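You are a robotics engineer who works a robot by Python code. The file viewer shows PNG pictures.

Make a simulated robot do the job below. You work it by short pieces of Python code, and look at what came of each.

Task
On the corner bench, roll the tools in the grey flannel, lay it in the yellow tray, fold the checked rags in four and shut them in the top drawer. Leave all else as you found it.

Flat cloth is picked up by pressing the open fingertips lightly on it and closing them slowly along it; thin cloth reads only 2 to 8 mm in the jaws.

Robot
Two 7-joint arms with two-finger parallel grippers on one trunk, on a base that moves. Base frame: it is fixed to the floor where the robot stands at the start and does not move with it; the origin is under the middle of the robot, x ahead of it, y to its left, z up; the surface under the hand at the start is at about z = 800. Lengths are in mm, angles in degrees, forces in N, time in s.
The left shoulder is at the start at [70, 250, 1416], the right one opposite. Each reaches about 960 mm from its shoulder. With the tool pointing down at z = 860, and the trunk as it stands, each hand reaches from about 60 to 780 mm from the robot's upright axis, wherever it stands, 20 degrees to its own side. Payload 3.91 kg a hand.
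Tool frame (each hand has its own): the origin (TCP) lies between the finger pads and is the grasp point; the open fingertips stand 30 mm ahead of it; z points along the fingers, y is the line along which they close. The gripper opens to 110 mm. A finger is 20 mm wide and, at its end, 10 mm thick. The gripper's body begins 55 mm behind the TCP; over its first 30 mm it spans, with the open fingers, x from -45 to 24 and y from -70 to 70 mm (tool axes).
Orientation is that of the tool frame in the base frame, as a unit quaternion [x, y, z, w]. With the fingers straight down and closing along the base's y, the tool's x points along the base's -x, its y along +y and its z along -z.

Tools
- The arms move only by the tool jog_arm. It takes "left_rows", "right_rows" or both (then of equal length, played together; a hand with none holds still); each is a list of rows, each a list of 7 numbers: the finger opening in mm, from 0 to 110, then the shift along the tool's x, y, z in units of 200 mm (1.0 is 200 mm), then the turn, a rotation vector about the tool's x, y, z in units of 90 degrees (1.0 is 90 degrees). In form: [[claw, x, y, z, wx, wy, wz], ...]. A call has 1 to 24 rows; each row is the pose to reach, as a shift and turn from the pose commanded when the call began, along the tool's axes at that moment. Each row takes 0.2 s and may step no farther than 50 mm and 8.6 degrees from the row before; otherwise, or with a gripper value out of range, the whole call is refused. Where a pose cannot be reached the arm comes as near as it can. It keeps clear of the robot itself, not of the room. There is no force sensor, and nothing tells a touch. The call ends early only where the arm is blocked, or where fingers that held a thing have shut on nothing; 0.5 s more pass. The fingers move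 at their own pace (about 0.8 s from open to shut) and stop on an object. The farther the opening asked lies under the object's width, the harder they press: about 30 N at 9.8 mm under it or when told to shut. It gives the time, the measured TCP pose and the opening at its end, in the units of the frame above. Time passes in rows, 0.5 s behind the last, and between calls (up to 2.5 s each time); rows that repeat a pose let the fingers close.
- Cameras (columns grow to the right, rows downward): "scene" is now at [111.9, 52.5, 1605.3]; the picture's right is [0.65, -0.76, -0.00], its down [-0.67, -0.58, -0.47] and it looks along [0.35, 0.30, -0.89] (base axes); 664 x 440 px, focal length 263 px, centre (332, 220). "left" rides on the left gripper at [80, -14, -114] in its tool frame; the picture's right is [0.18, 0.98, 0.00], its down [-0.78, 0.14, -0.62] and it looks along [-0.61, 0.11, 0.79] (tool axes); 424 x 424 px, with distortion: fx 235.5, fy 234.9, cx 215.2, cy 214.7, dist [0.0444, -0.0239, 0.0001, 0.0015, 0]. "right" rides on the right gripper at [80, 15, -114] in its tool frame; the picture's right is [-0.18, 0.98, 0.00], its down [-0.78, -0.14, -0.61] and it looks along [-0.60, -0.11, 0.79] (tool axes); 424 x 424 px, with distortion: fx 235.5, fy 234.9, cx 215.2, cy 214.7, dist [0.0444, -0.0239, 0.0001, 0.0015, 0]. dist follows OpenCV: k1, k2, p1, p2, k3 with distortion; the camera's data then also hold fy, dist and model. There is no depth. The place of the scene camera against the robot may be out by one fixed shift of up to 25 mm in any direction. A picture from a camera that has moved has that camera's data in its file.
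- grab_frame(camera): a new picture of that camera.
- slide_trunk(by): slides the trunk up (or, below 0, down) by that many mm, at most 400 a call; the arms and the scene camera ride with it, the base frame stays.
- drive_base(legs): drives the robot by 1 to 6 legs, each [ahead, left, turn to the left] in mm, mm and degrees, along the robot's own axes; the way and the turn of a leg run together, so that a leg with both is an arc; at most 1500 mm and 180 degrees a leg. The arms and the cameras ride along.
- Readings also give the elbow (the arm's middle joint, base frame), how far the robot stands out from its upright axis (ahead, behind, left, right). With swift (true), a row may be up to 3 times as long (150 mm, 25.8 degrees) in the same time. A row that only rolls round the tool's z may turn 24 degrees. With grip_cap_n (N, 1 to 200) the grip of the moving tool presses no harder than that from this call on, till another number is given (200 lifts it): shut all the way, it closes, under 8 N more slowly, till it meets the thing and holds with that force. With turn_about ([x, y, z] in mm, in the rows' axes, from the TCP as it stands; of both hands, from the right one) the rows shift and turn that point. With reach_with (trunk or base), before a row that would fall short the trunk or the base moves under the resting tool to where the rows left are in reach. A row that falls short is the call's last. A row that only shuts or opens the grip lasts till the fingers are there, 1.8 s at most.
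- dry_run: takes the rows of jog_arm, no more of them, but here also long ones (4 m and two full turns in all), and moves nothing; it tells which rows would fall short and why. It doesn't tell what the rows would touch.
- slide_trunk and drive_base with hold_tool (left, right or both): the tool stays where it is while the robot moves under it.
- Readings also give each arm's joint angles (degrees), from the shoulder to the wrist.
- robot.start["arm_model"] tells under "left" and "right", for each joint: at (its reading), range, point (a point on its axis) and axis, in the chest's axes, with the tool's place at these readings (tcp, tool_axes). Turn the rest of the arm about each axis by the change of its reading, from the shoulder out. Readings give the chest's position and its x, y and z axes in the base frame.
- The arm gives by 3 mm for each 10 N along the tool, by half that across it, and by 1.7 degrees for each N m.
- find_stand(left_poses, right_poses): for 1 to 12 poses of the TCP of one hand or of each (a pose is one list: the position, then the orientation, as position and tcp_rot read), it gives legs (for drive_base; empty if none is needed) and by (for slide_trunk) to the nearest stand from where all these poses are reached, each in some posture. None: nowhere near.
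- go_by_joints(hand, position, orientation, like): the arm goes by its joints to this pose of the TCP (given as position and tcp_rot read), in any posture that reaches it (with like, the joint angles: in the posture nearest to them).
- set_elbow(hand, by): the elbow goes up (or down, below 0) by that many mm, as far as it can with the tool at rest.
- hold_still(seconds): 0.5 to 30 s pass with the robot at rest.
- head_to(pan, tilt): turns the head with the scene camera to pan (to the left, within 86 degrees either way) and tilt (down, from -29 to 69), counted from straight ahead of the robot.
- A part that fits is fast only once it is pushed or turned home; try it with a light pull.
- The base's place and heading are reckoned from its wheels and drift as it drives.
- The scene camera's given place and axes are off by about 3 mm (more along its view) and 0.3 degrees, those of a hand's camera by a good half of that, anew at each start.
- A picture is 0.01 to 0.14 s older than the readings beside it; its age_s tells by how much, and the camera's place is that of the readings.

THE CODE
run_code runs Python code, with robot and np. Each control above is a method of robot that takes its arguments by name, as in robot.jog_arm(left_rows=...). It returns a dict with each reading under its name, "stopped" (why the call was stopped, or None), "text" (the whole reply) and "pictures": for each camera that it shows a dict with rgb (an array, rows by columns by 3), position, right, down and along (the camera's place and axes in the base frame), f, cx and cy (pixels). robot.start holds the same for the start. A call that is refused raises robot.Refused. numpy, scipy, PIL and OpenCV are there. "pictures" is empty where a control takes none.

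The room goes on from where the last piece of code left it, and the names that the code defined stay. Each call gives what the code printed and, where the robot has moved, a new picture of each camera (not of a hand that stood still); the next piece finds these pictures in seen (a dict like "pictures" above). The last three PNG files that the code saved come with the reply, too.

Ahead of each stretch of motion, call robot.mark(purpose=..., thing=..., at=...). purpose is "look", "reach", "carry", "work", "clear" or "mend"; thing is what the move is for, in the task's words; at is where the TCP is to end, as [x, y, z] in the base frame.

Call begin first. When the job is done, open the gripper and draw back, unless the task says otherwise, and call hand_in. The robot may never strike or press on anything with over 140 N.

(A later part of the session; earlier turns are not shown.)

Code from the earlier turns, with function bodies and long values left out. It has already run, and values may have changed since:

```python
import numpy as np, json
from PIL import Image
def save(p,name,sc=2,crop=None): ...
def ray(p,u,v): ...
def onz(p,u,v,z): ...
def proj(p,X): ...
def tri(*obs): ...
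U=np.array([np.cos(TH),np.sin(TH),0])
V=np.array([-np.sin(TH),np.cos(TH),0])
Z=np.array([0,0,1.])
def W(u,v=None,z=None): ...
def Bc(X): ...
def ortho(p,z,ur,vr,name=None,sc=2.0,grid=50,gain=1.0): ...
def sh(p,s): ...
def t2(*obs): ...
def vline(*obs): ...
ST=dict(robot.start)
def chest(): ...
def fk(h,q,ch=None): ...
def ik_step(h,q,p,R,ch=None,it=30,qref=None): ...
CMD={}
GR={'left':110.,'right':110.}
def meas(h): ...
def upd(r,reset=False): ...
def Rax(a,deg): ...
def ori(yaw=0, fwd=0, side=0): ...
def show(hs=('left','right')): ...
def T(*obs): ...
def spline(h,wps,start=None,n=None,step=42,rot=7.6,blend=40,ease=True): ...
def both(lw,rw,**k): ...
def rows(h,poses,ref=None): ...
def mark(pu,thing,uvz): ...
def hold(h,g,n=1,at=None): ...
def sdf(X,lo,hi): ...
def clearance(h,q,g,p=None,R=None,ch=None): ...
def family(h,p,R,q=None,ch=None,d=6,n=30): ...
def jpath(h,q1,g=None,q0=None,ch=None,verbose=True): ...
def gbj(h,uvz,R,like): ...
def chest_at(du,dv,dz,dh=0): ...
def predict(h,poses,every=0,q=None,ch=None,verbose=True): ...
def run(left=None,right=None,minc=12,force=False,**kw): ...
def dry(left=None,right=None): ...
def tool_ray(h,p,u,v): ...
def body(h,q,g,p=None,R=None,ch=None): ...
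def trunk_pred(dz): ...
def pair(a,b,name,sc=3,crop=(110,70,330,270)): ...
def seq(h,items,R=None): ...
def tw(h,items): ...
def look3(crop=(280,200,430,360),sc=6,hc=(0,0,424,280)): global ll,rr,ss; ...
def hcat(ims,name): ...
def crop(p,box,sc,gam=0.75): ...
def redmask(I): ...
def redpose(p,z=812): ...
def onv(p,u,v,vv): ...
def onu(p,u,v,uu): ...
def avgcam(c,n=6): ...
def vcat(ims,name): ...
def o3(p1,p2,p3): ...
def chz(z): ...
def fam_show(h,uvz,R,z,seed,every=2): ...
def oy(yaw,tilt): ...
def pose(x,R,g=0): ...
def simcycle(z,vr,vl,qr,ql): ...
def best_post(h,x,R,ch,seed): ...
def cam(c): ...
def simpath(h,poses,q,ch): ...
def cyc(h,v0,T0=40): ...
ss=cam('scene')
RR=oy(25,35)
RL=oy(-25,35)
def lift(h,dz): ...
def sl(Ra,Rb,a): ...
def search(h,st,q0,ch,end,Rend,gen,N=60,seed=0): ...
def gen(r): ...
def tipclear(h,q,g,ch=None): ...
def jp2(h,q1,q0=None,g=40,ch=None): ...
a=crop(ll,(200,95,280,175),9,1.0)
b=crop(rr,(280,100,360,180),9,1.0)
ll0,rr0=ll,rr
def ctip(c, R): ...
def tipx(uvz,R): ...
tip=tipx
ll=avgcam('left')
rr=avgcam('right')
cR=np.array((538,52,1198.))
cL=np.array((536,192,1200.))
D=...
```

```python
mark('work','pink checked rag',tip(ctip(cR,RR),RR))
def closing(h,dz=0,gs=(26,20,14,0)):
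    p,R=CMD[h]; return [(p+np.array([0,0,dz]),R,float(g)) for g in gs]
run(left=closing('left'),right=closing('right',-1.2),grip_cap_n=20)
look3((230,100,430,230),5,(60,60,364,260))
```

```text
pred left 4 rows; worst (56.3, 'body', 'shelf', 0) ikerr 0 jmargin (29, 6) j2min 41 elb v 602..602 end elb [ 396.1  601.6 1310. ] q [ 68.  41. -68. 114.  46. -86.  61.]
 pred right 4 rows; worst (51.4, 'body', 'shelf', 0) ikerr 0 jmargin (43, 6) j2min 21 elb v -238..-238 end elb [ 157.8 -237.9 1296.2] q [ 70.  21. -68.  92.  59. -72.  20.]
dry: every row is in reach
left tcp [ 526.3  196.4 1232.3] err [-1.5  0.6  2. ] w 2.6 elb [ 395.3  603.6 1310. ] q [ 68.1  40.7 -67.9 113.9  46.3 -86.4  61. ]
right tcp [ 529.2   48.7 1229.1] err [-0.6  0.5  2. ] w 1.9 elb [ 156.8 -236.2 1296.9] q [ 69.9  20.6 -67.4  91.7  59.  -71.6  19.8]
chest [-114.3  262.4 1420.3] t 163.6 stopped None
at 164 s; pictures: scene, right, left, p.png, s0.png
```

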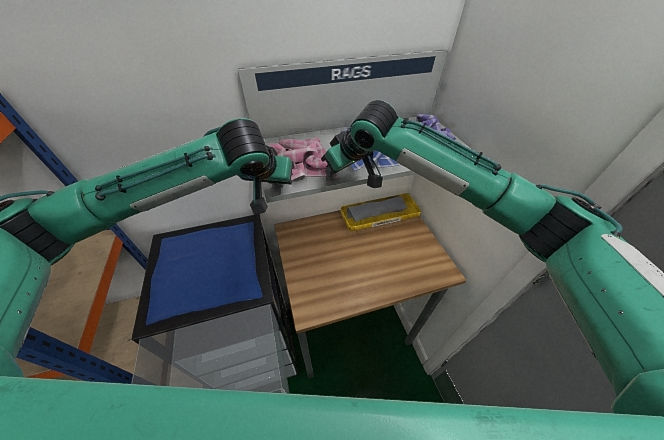

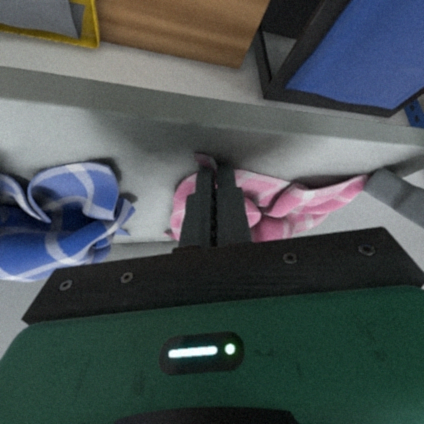

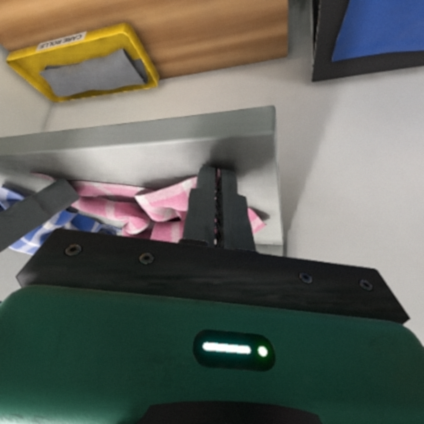

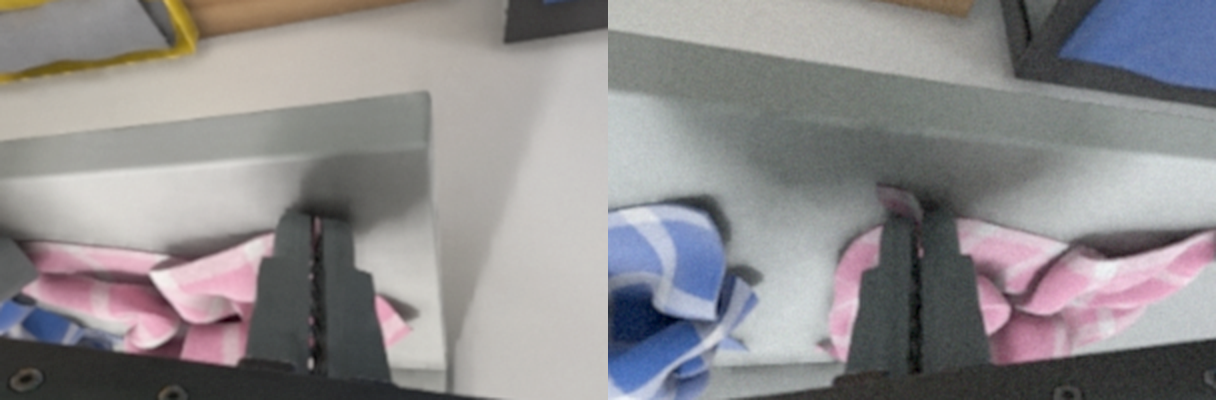

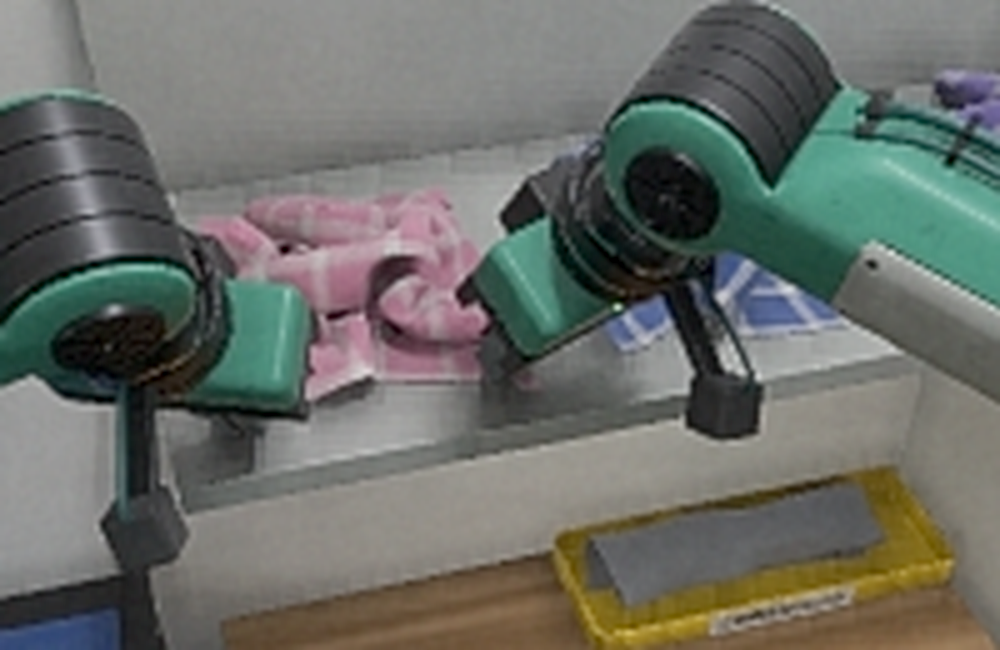

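```python
mark('carry','pink checked rag',tip((465,190,1245),RL))
D=both(tw('left',[((532,190,1240),RL,0),((465,187,1245),RL,0)]),tw('right',[((534,45,1238),RR,0),((460,0,1242),RR,0)]),step=25)
run(**D)
look3((230,100,430,230),5,(0,0,424,300))
```

```text
pred left 7 rows; worst (66.5, 'body', 'shelf', 0) ikerr 0 jmargin (18, 6) j2min 39 elb v 589..601 end elb [ 402.7  589.5 1321.2] q [ 71.  39. -67. 125.  49. -97.  70.]
 pred right 7 rows; worst (18.4, 'upper', 'wallR', 6) ikerr 0 jmargin (36, 4) j2min 21 elb v -304..-241 end elb [  93.5 -303.6 1308. ] q [ 69.  34. -63. 108.  64. -77.  23.]
dry: every row is in reach
STOPPED stopped in row 3 (right hand): the held thing left the tool; the commanded pose is now the measured one clock: 164.8
left_position: [464.3, 290.5, 1261.4]
left_tcp_rot: [0.116, 0.946, -0.037, 0.299]
left_gripper_width: 2.6
left_joint angles: [70.9, 40.8, -67.2, 116.9, 49.2, -89.9, 62.8]
left_elbow: [278.1, 668.0, 1324.9]
right_position: [493.9, 129.3, 1260.9]
right_tcp_rot: [-0.296, 0.907, 0.091, 0.286]
right_gripper_width: 0.0
right_joint angles: [71.6, 23.8, -65.5, 96.4, 61.7, -75.1, 20.8]
right_elbow: [192.0, -222.1, 1311.0]
left joints allow a turn about the tool's z of: [270.0, -150.0]
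right joints allow a turn about the tool's z of: [190.0, -200.0]
trunk travel left (down, up): [-856.0, 84.0]
robot x, y, heading: [-166.5, 236.5, -9.1]
stands out: [700.0, 290.0, 580.0, 480.0]
chest position: [-160.1, 235.4, 1420.1]
chest axes: [[0.9873, -0.1589, -0.0048], [0.1589, 0.9873, -0.0007], [0.0048, -0.0001, 1.0]]
head pan, tilt: [3.0, 47.0]
stopped in row 3 (right hand): the held thing left the tool; the commanded pose is now the measured one
left tcp [ 511.2  196.6 1261.4] err [61.8  2.3 -8.2] w 2.6 elb [ 400.5  602.7 1324.9] q [ 70.9  40.8 -67.2 116.9  49.2 -89.9  62.8]
right tcp [ 509.5   32.7 1260.9] err [65.1 40.  -5.7] w 0.0 elb [ 146.1 -254.7 1311. ] q [ 71.6  23.8 -65.5  96.4  61.7 -75.1  20.8]
chest [-112.2  261.6 1420.1] t 164.8 stopped stopped in row 3 (right hand): the held thing left the tool; the commanded pose is now the measured one
Traceback (most recent call last):
  File "code98", line 3, in <module>
    run(**D)
    ~~~^^^^^
  File "code18", line 23, in run
    return _run(left,right,**kw)
  File "code11", line 56, in run
    raise RuntimeError('stopped')
RuntimeError: stopped
at 165 s; pictures: scene, right, left
```

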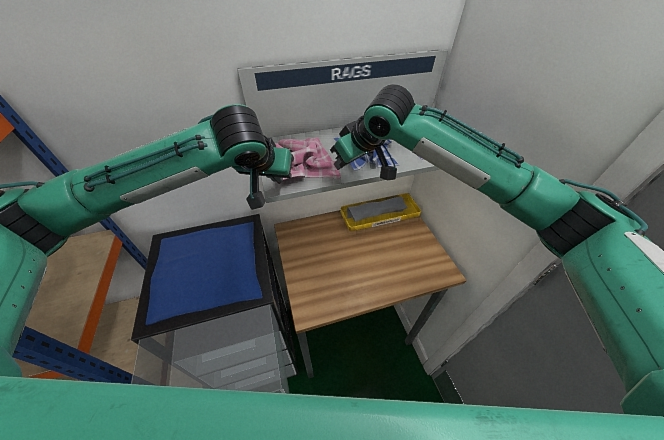

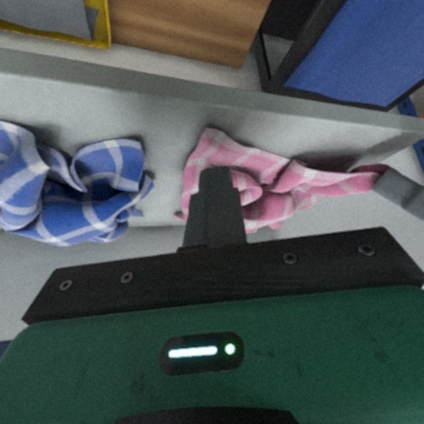

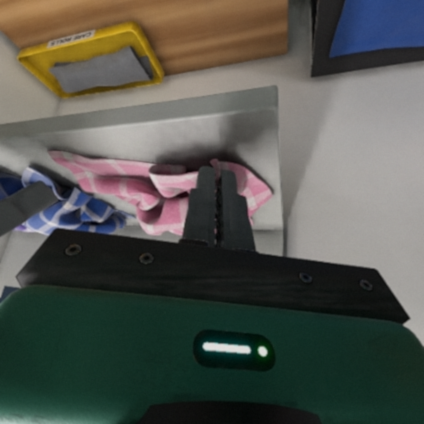

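```python
ll=avgcam('left'); rr=avgcam('right')
hcat([ortho(ll,1202,(480,640),(-20,230),sc=3,grid=20),ortho(rr,1199,(480,640),(-20,230),sc=3,grid=20)],'b.png')
hcat([crop(ll,(20,110,300,260),3,1),crop(rr,(150,100,424,250),3,1)],'a.png')
c0,C0=chest(); ch=chest()
for T_ in (15,25,35):
    R=oy(25,T_); F=family('right',W(tip((548,55,1204),R)),R,d=5,n=14)
    print(T_)
    for q in F:
        e=Bc(fk('right',q)[2][3])
        if e[2]>1330 or e[2]<1100: continue
        ps=[pose((548,55,1204),R)]; ps+=spline('right',tw('right',[((534,45,1240),R),((450,-40,1235),oy(25,35)),((385,-40,1090),oy(25,30)),((490,-40,935),oy(25,30)),((440,-40,890),oy(25,22)),((370,-40,808),oy(25,15))]),start=ps[0])
        print('  ',np.round(q),e,simpath('right',ps,q,ch)[:4])
```

```text
15
   [ 75.  10. -66.  75.  66. -91.  14.] [ 206.5 -180.1 1323.2] (22, 6, 2, 0)
   [ 72.   9. -62.  75.  62. -94.  12.] [ 206.  -171.  1306.1] (19, 6, 15, 0)
   [ 70.   7. -57.  75.  58. -97.  10.] [ 205.4 -160.3 1289.9] (16, 6, 31, 0)
   [ 67.   6. -53.  75.  54. -99.   9.] [ 204.7 -148.3 1274.7] (13, 6, 50, 0)
   [  65.    4.  -49.   75.   49. -102.    7.] [ 204.  -135.  1260.6] (10, 6, 67, 0)
   [  63.    2.  -44.   75.   45. -104.    4.] [ 203.3 -120.6 1247.9] (8, 6, 67, 0)
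   [  61.   -1.  -40.   75.   40. -106.    2.] [ 202.5 -105.2 1236.5] (5, 6, 67, 0)
   [  59.   -3.  -36.   75.   36. -108.   -1.] [ 201.7  -89.1 1226.6] (3, 6, 67, 0)
   [  57.   -5.  -32.   75.   31. -110.   -3.] [ 200.9  -72.3 1218.1] (1, 6, 67, 0)
   [  56.   -8.  -29.   75.   26. -112.   -6.] [ 200.1  -55.  1211.3] (0, 6, 67, 0)
   [  54.  -10.  -25.   75.   21. -113.   -9.] [ 199.2  -37.3 1205.9] (1, 6, 67, 0)
   [  53.  -13.  -21.   75.   16. -114.  -12.] [ 198.4  -19.5 1202.1] (0, 6, 67, 0)
   [  52.  -15.  -18.   75.   11. -114.  -16.] [ 197.6   -1.6 1199.9] (0, 2, 67, 0)
25
   [ 74.  16. -69.  84.  65. -80.  17.] [ 185.1 -213.9 1319.2] (31, 4, -8, 0)
   [ 71.  15. -64.  84.  61. -83.  16.] [ 184.5 -204.9 1300.2] (29, 6, 2, 0)
   [ 68.  13. -60.  84.  58. -86.  14.] [ 183.7 -194.4 1281.8] (26, 6, 15, 0)
   [ 65.  11. -55.  84.  54. -89.  12.] [ 183.  -182.1 1264.3] (23, 6, 30, 0)
   [ 63.   9. -51.  84.  51. -92.  10.] [ 182.2 -168.4 1248. ] (20, 6, 49, 0)
   [ 60.   7. -47.  84.  47. -95.   7.] [ 181.4 -153.2 1232.8] (17, 6, 64, 0)
   [ 58.   5. -43.  84.  43. -97.   5.] [ 180.7 -136.7 1219.1] (14, 6, 64, 0)
   [ 56.   2. -38.  84.  39. -99.   2.] [ 179.9 -119.1 1207. ] (11, 6, 64, 0)
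   [  54.   -0.  -35.   84.   35. -102.   -1.] [ 179.2 -100.5 1196.4] (9, 6, 64, 0)
   [  52.   -3.  -31.   84.   30. -103.   -4.] [ 178.5  -81.2 1187.6] (7, 6, 64, 0)
   [  51.   -6.  -27.   84.   26. -105.   -7.] [ 177.8  -61.3 1180.6] (4, 6, 64, 0)
   [  49.   -9.  -23.   84.   22. -106.  -10.] [ 177.2  -41.1 1175.4] (3, 6, 64, 0)
   [  48.  -12.  -20.   84.   17. -108.  -13.] [ 176.7  -20.6 1172. ] (1, 6, 64, 0)
   [  47.  -15.  -16.   84.   12. -108.  -17.] [ 176.1   -0.1 1170.3] (0, 2, 64, 0)
   [  46.  -18.  -13.   84.    8. -109.  -20.] [ 175.6   20.4 1170.4] (-3, 2, 64, 0)
35
   [ 73.  21. -72.  90.  62. -69.  21.] [ 163.2 -242.4 1316.4] (31, 4, -17, 0)
   [ 70.  20. -67.  90.  59. -72.  19.] [ 161.9 -234.2 1295.8] (31, 4, -9, 0)
   [ 67.  18. -63.  90.  56. -75.  17.] [ 160.6 -224.2 1275.8] (31, 4, 1, 0)
   [ 64.  17. -58.  90.  54. -78.  15.] [ 159.4 -212.4 1256.6] (31, 4, 14, 0)
   [ 61.  15. -54.  90.  51. -81.  13.] [ 158.3 -198.8 1238.2] (29, 6, 29, 0)
   [ 58.  13. -49.  90.  47. -84.  10.] [ 157.2 -183.4 1221. ] (26, 6, 47, 0)
   [ 55.  10. -45.  90.  44. -86.   8.] [ 156.2 -166.5 1205.2] (22, 6, 53, 0)
   [ 53.   8. -41.  90.  41. -89.   5.] [ 155.3 -148.1 1190.8] (19, 6, 53, 0)
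   [ 51.   5. -37.  90.  37. -91.   2.] [ 154.5 -128.4 1178.1] (15, 6, 53, 0)
   [ 49.   2. -33.  90.  34. -93.  -1.] [ 153.8 -107.6 1167.2] (12, 6, 53, 0)
   [ 47.  -1. -29.  90.  30. -95.  -5.] [ 153.3  -85.9 1158.3] (9, 6, 53, 0)
   [ 45.  -4. -25.  90.  26. -97.  -8.] [ 152.8  -63.6 1151.4] (6, 6, 53, 0)
   [ 44.  -8. -22.  90.  22. -99. -11.] [ 152.5  -40.9 1146.6] (4, 6, 53, 0)
   [  43.  -11.  -18.   90.   18. -100.  -15.] [ 152.4  -17.9 1143.8] (2, 6, 53, 0)
   [  42.  -14.  -14.   90.   14. -101.  -19.] [ 152.3    5.1 1143.1] (1, 6, 53, 0)
   [  41.  -18.  -11.   90.    9. -102.  -22.] [ 152.4   27.9 1144.4] (-3, 2, 53, 0)
at 165 s; pictures: b.png, a.png
```

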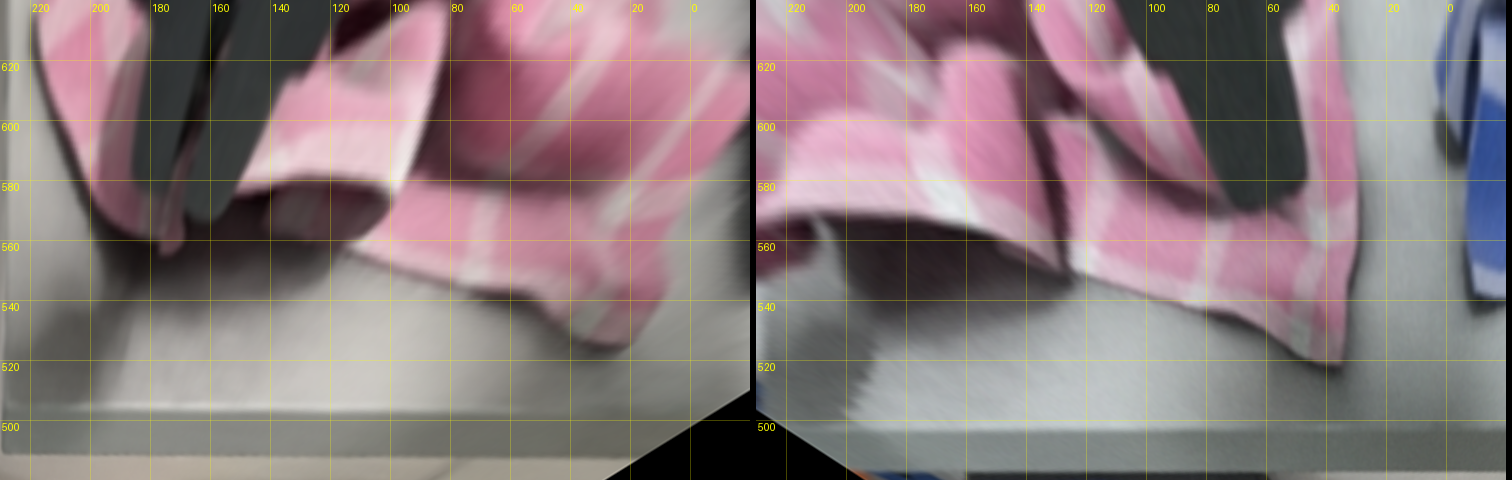

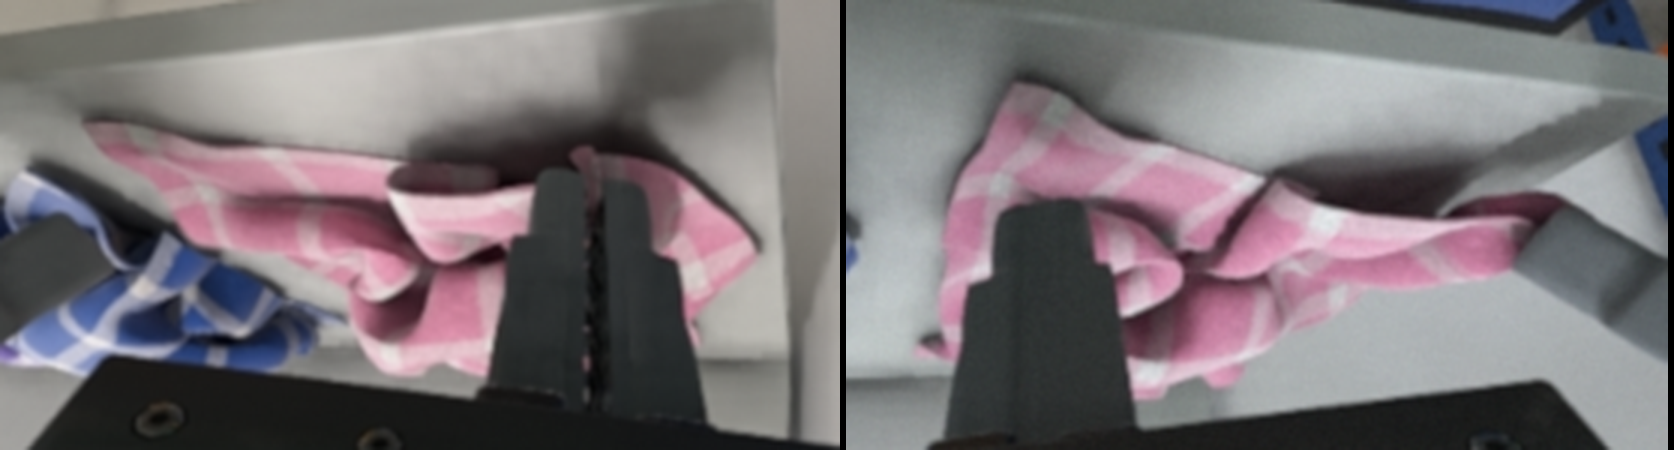

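```python
GR['left']=0; GR['right']=0
R2=oy(17,20); cR=np.array((537,51,1197.3))
mark('mend','pink checked rag',tip(ctip(cR,R2),R2))
r=upd(robot.set_elbow(hand='right',by=-65)); show(('right',))
ps=spline('right',tw('right',[(ctip(cR+(-2,-1,22),R2),R2,31)]))+[pose(ctip(cR+(0,0,7),R2),R2,31),pose(ctip(cR,R2),R2,31)]
run(right=ps)
look3((230,100,430,230),5,(60,60,364,260))
```

```text
right tcp [ 508.7   32.8 1261.2] err [-0.8  0.2  0.3] w 0.0 elb [ 147.4 -212.1 1244.1] q [ 60.7  17.4 -50.   96.4  52.2 -85.8  13.6]
chest [-113.   261.9 1421.1] t 165.9 stopped None
 pred right 6 rows; worst (65.4, 'body', 'shelf', 5) ikerr 0 jmargin (18, 6) j2min 9 elb v -206..-168 end elb [ 190.9 -167.6 1267.3] q [ 66.   9. -55.  82.  52. -95.  19.]
dry: every row is in reach
right tcp [ 535.3   51.3 1230.8] err [-0.9  0.6  1.9] w 31.0 elb [ 190.1 -165.  1268.2] q [ 65.7   8.9 -54.7  81.9  51.7 -95.6  19.5]
chest [-113.2  262.3 1421.2] t 167.4 stopped None
at 167 s; pictures: scene, right, p.png, s0.png
```

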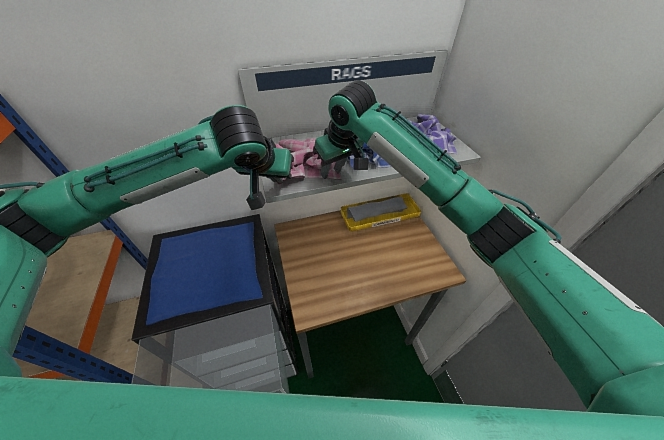

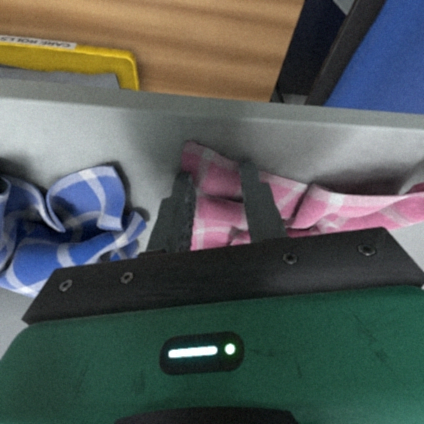

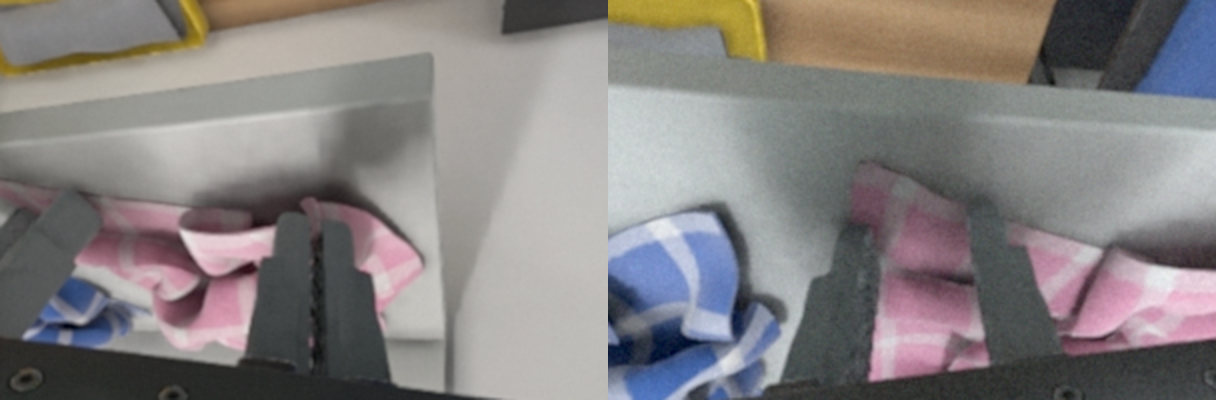

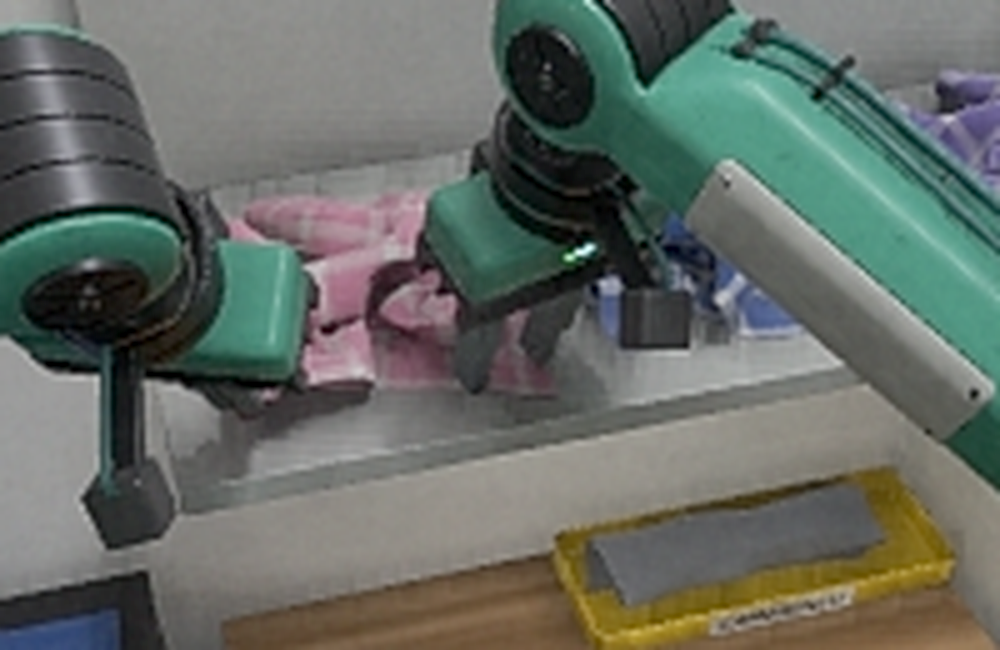

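```python
run(right=closing('right',0,(26,20,14,0)),grip_cap_n=20)
look3((230,100,430,230),5,(60,60,364,260))
```

```text
pred right 4 rows; worst (65.4, 'body', 'shelf', 0) ikerr 0 jmargin (20, 6) j2min 9 elb v -167..-167 end elb [ 190.6 -166.9 1267. ] q [ 66.   9. -55.  82.  52. -95.  19.]
dry: every row is in reach
right tcp [ 535.3   51.  1230.8] err [-0.9  0.3  1.9] w 2.2 elb [ 190.1 -165.  1268.2] q [ 65.6   9.  -54.6  82.1  51.6 -95.5  19.5]
chest [-113.3  262.3 1421.1] t 174.6 stopped None
at 175 s; pictures: scene, right, p.png, s0.png
```

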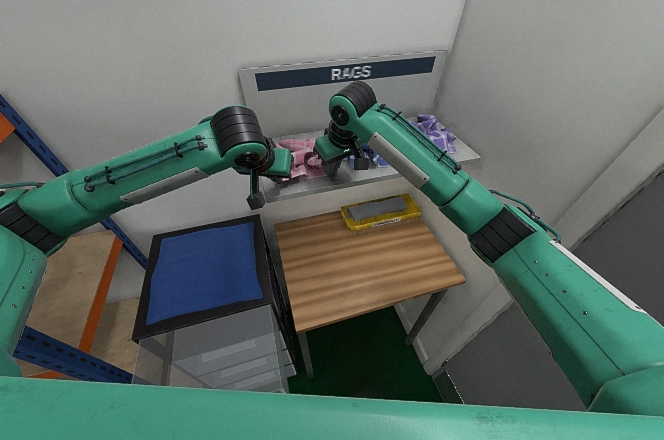

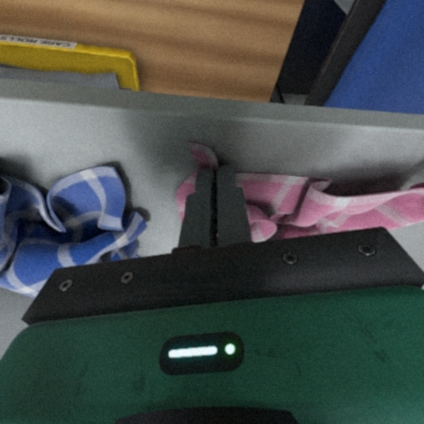

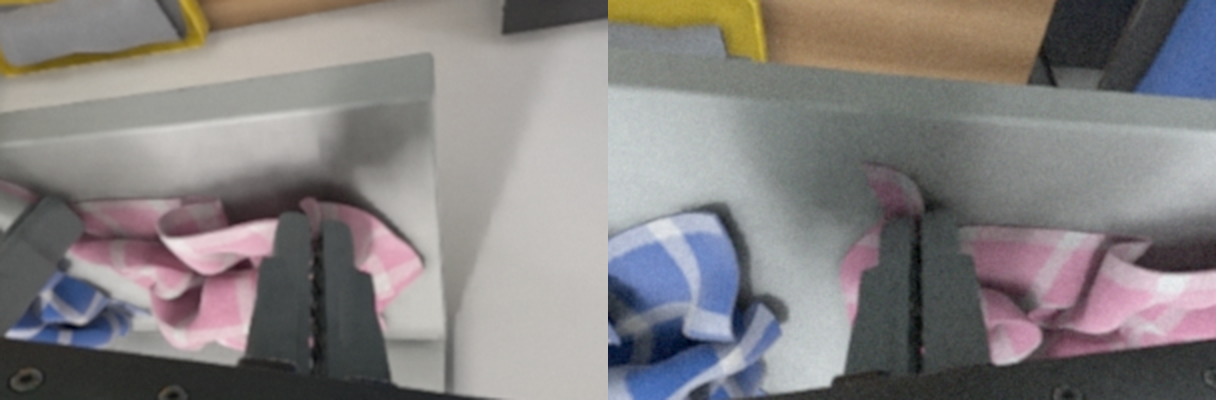

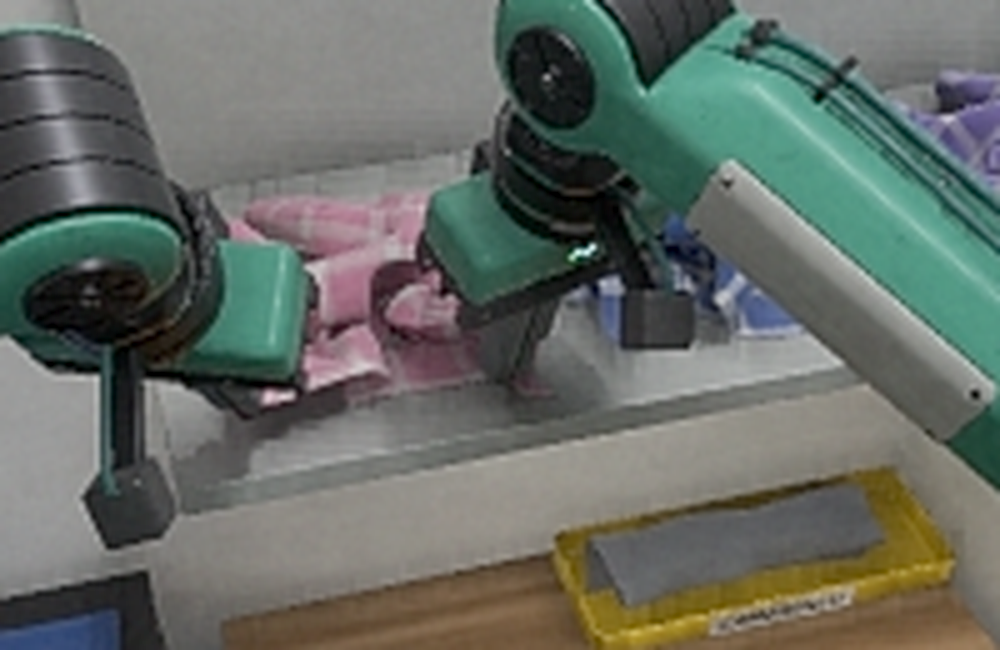

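```python
mark('carry','pink checked rag',tip((465,187,1245),RL))
def tips(h): return np.array(Bc(CMD[h][0]+30*CMD[h][1][:,2]),float)
D=both(tw('left',[((526,189,1243),RL,0),((465,187,1245),RL,0)]),tw('right',[((540,50,1238),oy(19,24),0),((462,5,1242),oy(25,33),0)]),step=22)
run(**D)
look3((230,100,430,230),5,(0,0,424,300))
```

```text
pred left 7 rows; worst (75.2, 'upper', 'rack', 0) ikerr 0 jmargin (18, 6) j2min 39 elb v 590..599 end elb [ 404.   590.4 1324.4] q [ 71.  39. -68. 125.  49. -97.  70.]
 pred right 7 rows; worst (69.4, 'upper', 'wallR', 6) ikerr 0 jmargin (20, 6) j2min 10 elb v -253..-172 end elb [ 108.8 -252.6 1235.6] q [ 58.  25. -47. 107.  56. -91.  16.]
dry: every row is in reach
left tcp [ 448.7  194.2 1269.4] err [-0.7 -0.1 -0.2] w 2.6 elb [ 402.5  592.  1320.8] q [ 70.5  39.2 -67.  125.7  48.8 -96.9  70.3]
right tcp [ 446.4   -2.  1267.4] err [-0.8 -0.1  0.2] w 1.9 elb [ 108.4 -249.3 1235. ] q [ 57.7  24.6 -46.6 107.3  55.9 -91.4  15.9]
chest [-113.   261.8 1421.1] t 176.6 stopped None
at 177 s; pictures: scene, right, left, p.png, s0.png
```

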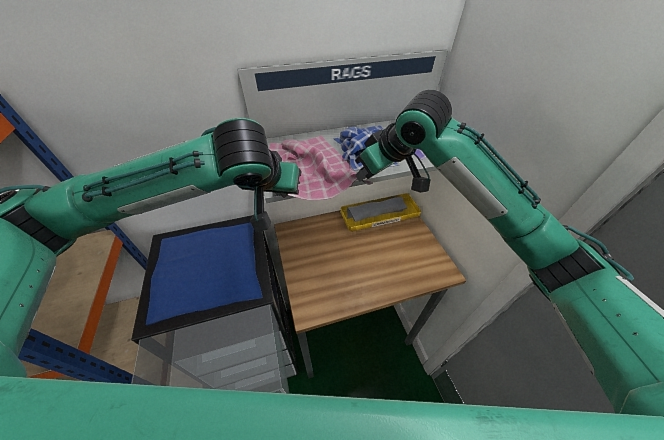

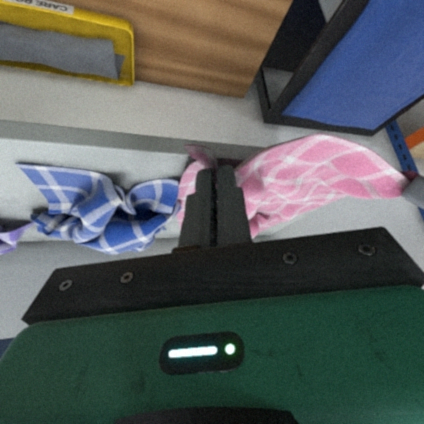

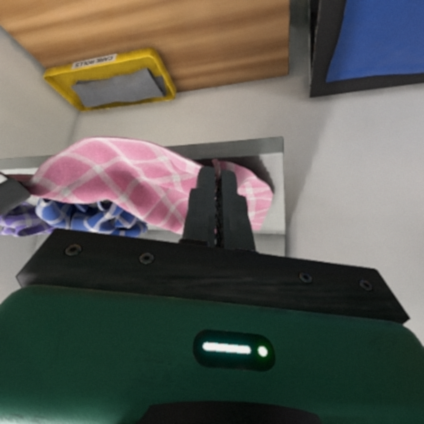

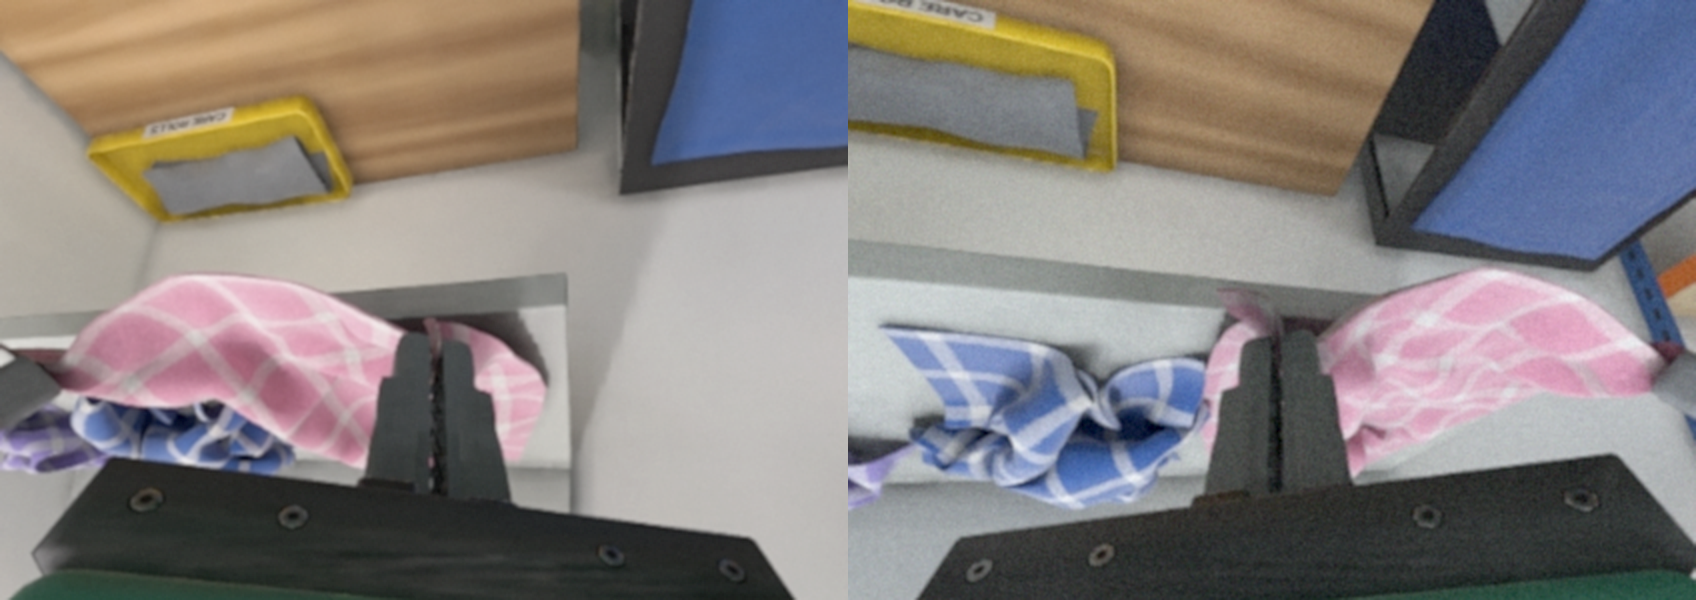

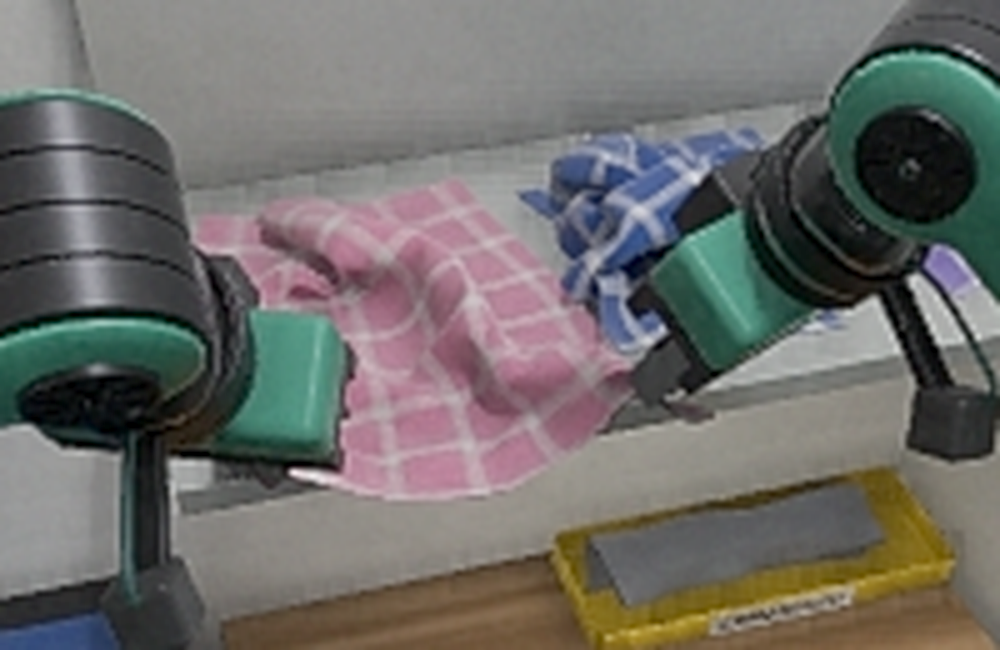

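```python
def curve3(pa,A,pb,B):
    # for each pixel in A (cam pa) find the best match on polyline B (cam pb)
    B=np.array(B,float); t=np.linspace(0,len(B)-1,200); Bs=np.stack([np.interp(t,np.arange(len(B)),B[:,k]) for k in(0,1)],1); out=[]
    for a in A:
        r=[T((pa,*a),(pb,*b)) for b in Bs]; es=np.array([np.max(np.abs(x[1])) for x in r]); i=es.argmin(); out.append((r[i][0],es[i]))
    return out
S=[(230+x/5,100+y/5) for x,y in [(290,472),(320,480),(360,492),(395,497),(440,498),(487,492),(530,478),(565,463),(600,435),(630,400)]]
L=[(x/2,y/2) for x,y in [(400,332),(360,312),(318,293),(270,279),(215,274),(175,277),(135,296),(100,318),(70,345)]]
for (X,e),a in zip(curve3(ll,L,ss,S),L): print(a,X,round(e,2))
for a,b in (((318,293),(395,497)),((215,274),(487,492)),((135,296),(565,463))):
    print(T((ll,a[0]/2,a[1]/2),(ss,230+b[0]/5,100+b[1]/5)))
ortho(ss,1200,(450,800),(-50,260),'o.png',sc=2.5)
```

```text
(200.0, 166.0) [ 453.2  177.8 1240.6] 0.1
(180.0, 156.0) [ 449.9  163.5 1233.9] 0.0
(159.0, 146.5) [ 446.5  148.1 1227.4] 0.0
(135.0, 139.5) [ 444.6  128.7 1221.4] 0.1
(107.5, 137.0) [ 444.3  103.8 1217. ] 0.0
(87.5, 138.5) [ 433.8   98.4 1225.7] 0.3
(67.5, 148.0) [ 409.   116.9 1251.1] 0.0
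(50.0, 159.0) [ 453.1   39.7 1226.3] 0.0
(35.0, 172.5) [ 452.3   29.2 1239. ] 0.0
(array([ 458.8,  137.3, 1215.1]), [2.8, 2.8])
(array([ 454.1,   92.4, 1207.8]), [0.8, 0.8])
(array([ 454.7,   52.7, 1215. ]), [0.4, 0.4])
at 177 s; pictures: o.png
```

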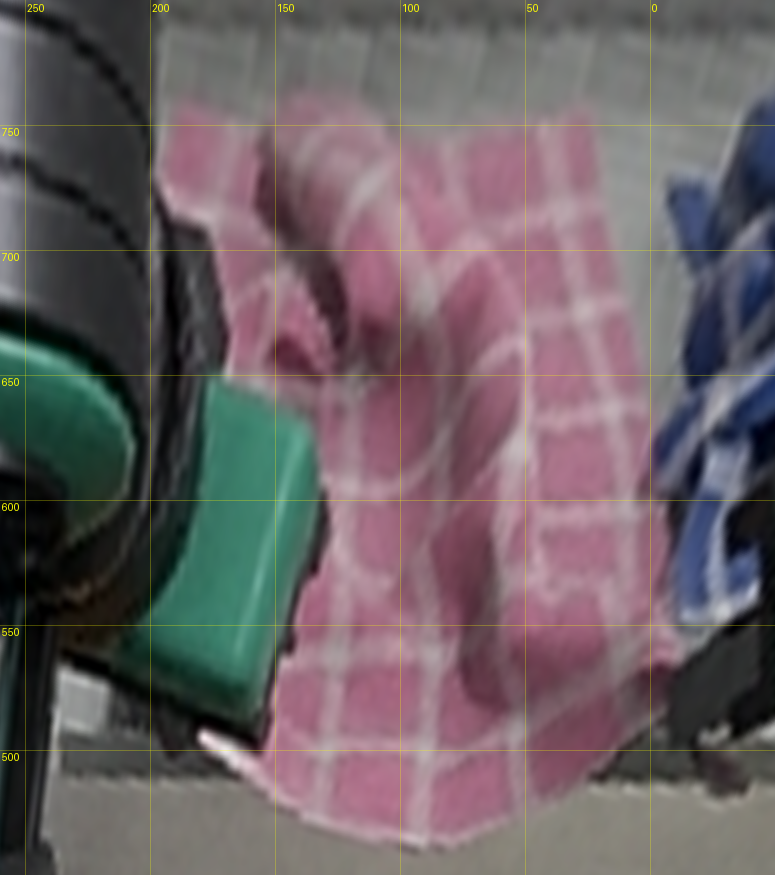

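```python
ch=chest(); qL=np.array(ST['left_joint angles']); qR=np.array(ST['right_joint angles'])
print(Bc(fk('left',qL)[2][1]),Bc(fk('right',qR)[2][1]))
for (u,z) in [(300,1160),(320,1130),(340,1110),(330,1100)]:
  for T_ in (10,20,30):
    for yw in (25,0,-20):
      out=[]
      for h,v,s,q in (('left',187,-1,qL),('right',-10,1,qR)):
        ps=spline(h,tw(h,[((u,v,z),oy(yw*s if h=='left' else 25,T_))])); r=simpath(h,ps,q,ch); out.append((r[:4],np.round(r[4]).astype(int).tolist()))
      print(u,z,T_,yw,out)
```

```text
[  34.3  471.3 1421.7] [-137.9    1.8 1421. ]
300 1160 10 25 [((6, 6, 88, 0), [62, 29, -71, 131, 64, -109, 87]), ((6, 6, 41, 0), [51, 32, -52, 122, 63, -109, 26])]
300 1160 10 0 [((1, 6, 92, 0), [63, 27, -71, 129, 64, -114, 112]), ((6, 6, 41, 0), [51, 32, -52, 122, 63, -109, 26])]
300 1160 10 -20 [((1, 6, 92, 0), [66, 26, -74, 127, 68, -114, 134]), ((6, 6, 41, 0), [51, 32, -52, 122, 63, -109, 26])]
300 1160 20 25 [((6, 6, 86, 0), [62, 30, -74, 136, 52, -109, 89]), ((15, 6, 28, 0), [46, 36, -49, 128, 58, -100, 25])]
300 1160 20 0 [((2, 6, 92, 0), [69, 26, -81, 133, 58, -113, 119]), ((15, 6, 28, 0), [46, 36, -49, 128, 58, -100, 25])]
300 1160 20 -20 [((2, 6, 92, 0), [75, 23, -86, 129, 65, -113, 141]), ((15, 6, 28, 0), [46, 36, -49, 128, 58, -100, 25])]
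300 1160 30 25 [((3, 4, 85, 0), [61, 30, -78, 141, 39, -110, 90]), ((12, 4, 17, 0), [40, 40, -46, 132, 52, -90, 23])]
300 1160 30 0 [((2, 6, 92, 0), [76, 23, -92, 135, 52, -113, 127]), ((12, 4, 17, 0), [40, 40, -46, 132, 52, -90, 23])]
300 1160 30 -20 [((0, 6, 94, 0), [82, 18, -96, 129, 64, -114, 149]), ((12, 4, 17, 0), [40, 40, -46, 132, 52, -90, 23])]
320 1130 10 25 [((10, 6, 87, 0), [60, 31, -72, 128, 60, -105, 82]), ((10, 6, 47, 0), [49, 31, -54, 118, 59, -105, 23])]
320 1130 10 0 [((2, 6, 91, 0), [57, 28, -69, 126, 58, -113, 106]), ((10, 6, 47, 0), [49, 31, -54, 118, 59, -105, 23])]
320 1130 10 -20 [((1, 6, 91, 0), [59, 26, -71, 124, 61, -114, 127]), ((10, 6, 47, 0), [49, 31, -54, 118, 59, -105, 23])]
320 1130 20 25 [((11, 4, 85, 0), [59, 32, -76, 133, 48, -104, 85]), ((19, 6, 34, 0), [45, 35, -51, 123, 54, -96, 22])]
320 1130 20 0 [((2, 6, 91, 0), [62, 27, -78, 130, 50, -113, 111]), ((19, 6, 34, 0), [45, 35, -51, 123, 54, -96, 22])]
320 1130 20 -20 [((1, 6, 91, 0), [67, 24, -83, 126, 57, -114, 134]), ((19, 6, 34, 0), [45, 35, -51, 123, 54, -96, 22])]
320 1130 30 25 [((7, 4, 84, 0), [58, 33, -80, 137, 35, -104, 87]), ((16, 4, 25, 0), [39, 39, -49, 128, 49, -86, 21])]
320 1130 30 0 [((0, 6, 90, 0), [65, 25, -87, 132, 41, -115, 117]), ((16, 4, 25, 0), [39, 39, -49, 128, 49, -86, 21])]
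320 1130 30 -20 [((0, 6, 93, 0), [76, 20, -95, 126, 56, -114, 143]), ((16, 4, 25, 0), [39, 39, -49, 128, 49, -86, 21])]
340 1110 10 25 [((14, 6, 86, 0), [59, 33, -73, 125, 58, -101, 79]), ((12, 6, 54, 0), [49, 30, -55, 114, 57, -103, 21])]
340 1110 10 0 [((6, 6, 90, 0), [56, 29, -70, 123, 56, -109, 102]), ((12, 6, 54, 0), [49, 30, -55, 114, 57, -103, 21])]
340 1110 10 -20 [((1, 6, 90, 0), [55, 27, -69, 121, 56, -114, 121]), ((12, 6, 54, 0), [49, 30, -55, 114, 57, -103, 21])]
340 1110 20 25 [((14, 4, 84, 0), [58, 34, -76, 130, 46, -100, 81]), ((21, 6, 41, 0), [44, 34, -53, 119, 52, -94, 20])]
340 1110 20 0 [((3, 6, 90, 0), [56, 28, -74, 127, 44, -112, 105]), ((21, 6, 41, 0), [44, 34, -53, 119, 52, -94, 20])]
340 1110 20 -20 [((0, 6, 91, 0), [62, 26, -80, 123, 52, -114, 128]), ((21, 6, 41, 0), [44, 34, -53, 119, 52, -94, 20])]
340 1110 30 25 [((10, 4, 83, 0), [57, 35, -80, 134, 33, -99, 84]), ((21, 4, 32, 0), [39, 38, -50, 123, 48, -83, 18])]
340 1110 30 0 [((1, 6, 89, 0), [58, 27, -82, 129, 35, -114, 109]), ((21, 4, 32, 0), [39, 38, -50, 123, 48, -83, 18])]
340 1110 30 -20 [((1, 6, 92, 0), [71, 22, -93, 124, 50, -114, 137]), ((21, 4, 32, 0), [39, 38, -50, 123, 48, -83, 18])]
330 1100 10 25 [((14, 6, 86, 0), [58, 33, -74, 126, 56, -101, 80]), ((13, 6, 52, 0), [48, 31, -56, 115, 56, -102, 21])]
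330 1100 10 0 [((6, 6, 90, 0), [55, 29, -71, 124, 54, -109, 103]), ((13, 6, 52, 0), [48, 31, -56, 115, 56, -102, 21])]
330 1100 10 -20 [((1, 6, 90, 0), [54, 26, -69, 122, 54, -114, 122]), ((13, 6, 52, 0), [48, 31, -56, 115, 56, -102, 21])]
330 1100 20 25 [((13, 4, 84, 0), [57, 34, -78, 131, 44, -100, 83]), ((22, 6, 39, 0), [43, 35, -53, 120, 51, -93, 20])]
330 1100 20 0 [((3, 6, 90, 0), [55, 28, -75, 127, 43, -112, 106]), ((22, 6, 39, 0), [43, 35, -53, 120, 51, -93, 20])]
330 1100 20 -20 [((0, 6, 91, 0), [60, 25, -80, 124, 50, -115, 129]), ((22, 6, 39, 0), [43, 35, -53, 120, 51, -93, 20])]
330 1100 30 25 [((9, 4, 83, 0), [55, 34, -82, 135, 31, -100, 85]), ((20, 4, 30, 0), [37, 39, -50, 124, 47, -82, 19])]
330 1100 30 0 [((1, 6, 90, 0), [57, 26, -83, 130, 33, -114, 110]), ((20, 4, 30, 0), [37, 39, -50, 124, 47, -82, 19])]
330 1100 30 -20 [((0, 6, 93, 0), [70, 22, -94, 124, 49, -115, 138]), ((20, 4, 30, 0), [37, 39, -50, 124, 47, -82, 19])]
at 177 s; pictures: none, as the robot has not moved
```

```python
mark('carry','pink checked rag',tip((325,187,1130),oy(-25,20)))
D=both(tw('left',[((400,187,1215),oy(-25,28),0),((325,187,1130),oy(-25,20),0)]),tw('right',[((396,-10,1212),oy(25,28),0),((319,-10,1127),oy(25,20),0)]),step=26)
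run(**D)
look3((230,140,430,320),5,(0,0,424,300))
```

```text
pred left 9 rows; worst (87.2, 'upper', 'rack', 0) ikerr 0 jmargin (11, 4) j2min 32 elb v 552..587 end elb [ 387.7  551.8 1251.3] q [  60.   32.  -76.  133.   49. -104.   85.]
 pred right 9 rows; worst (32.5, 'upper', 'wallR', 8) ikerr 0 jmargin (19, 6) j2min 26 elb v -290..-257 end elb [  11.9 -289.5 1190.5] q [ 44.  36. -51. 124.  54. -96.  22.]
dry: every row is in reach
left tcp [ 315.1  191.5 1158.2] err [-0.6  0.2  0. ] w 2.6 elb [ 387.   554.2 1250. ] q [  60.    32.3  -75.5  133.    48.7 -104.    84.8]
right tcp [ 308.4  -15.4 1155.2] err [-1.3 -1.1  0. ] w 1.9 elb [  10.5 -287.4 1190. ] q [ 44.1  35.9 -51.1 124.2  54.4 -96.2  22.2]
chest [-114.4  261.1 1419.7] t 179.4 stopped None
at 180 s; pictures: scene, right, left, p.png, s0.png
```

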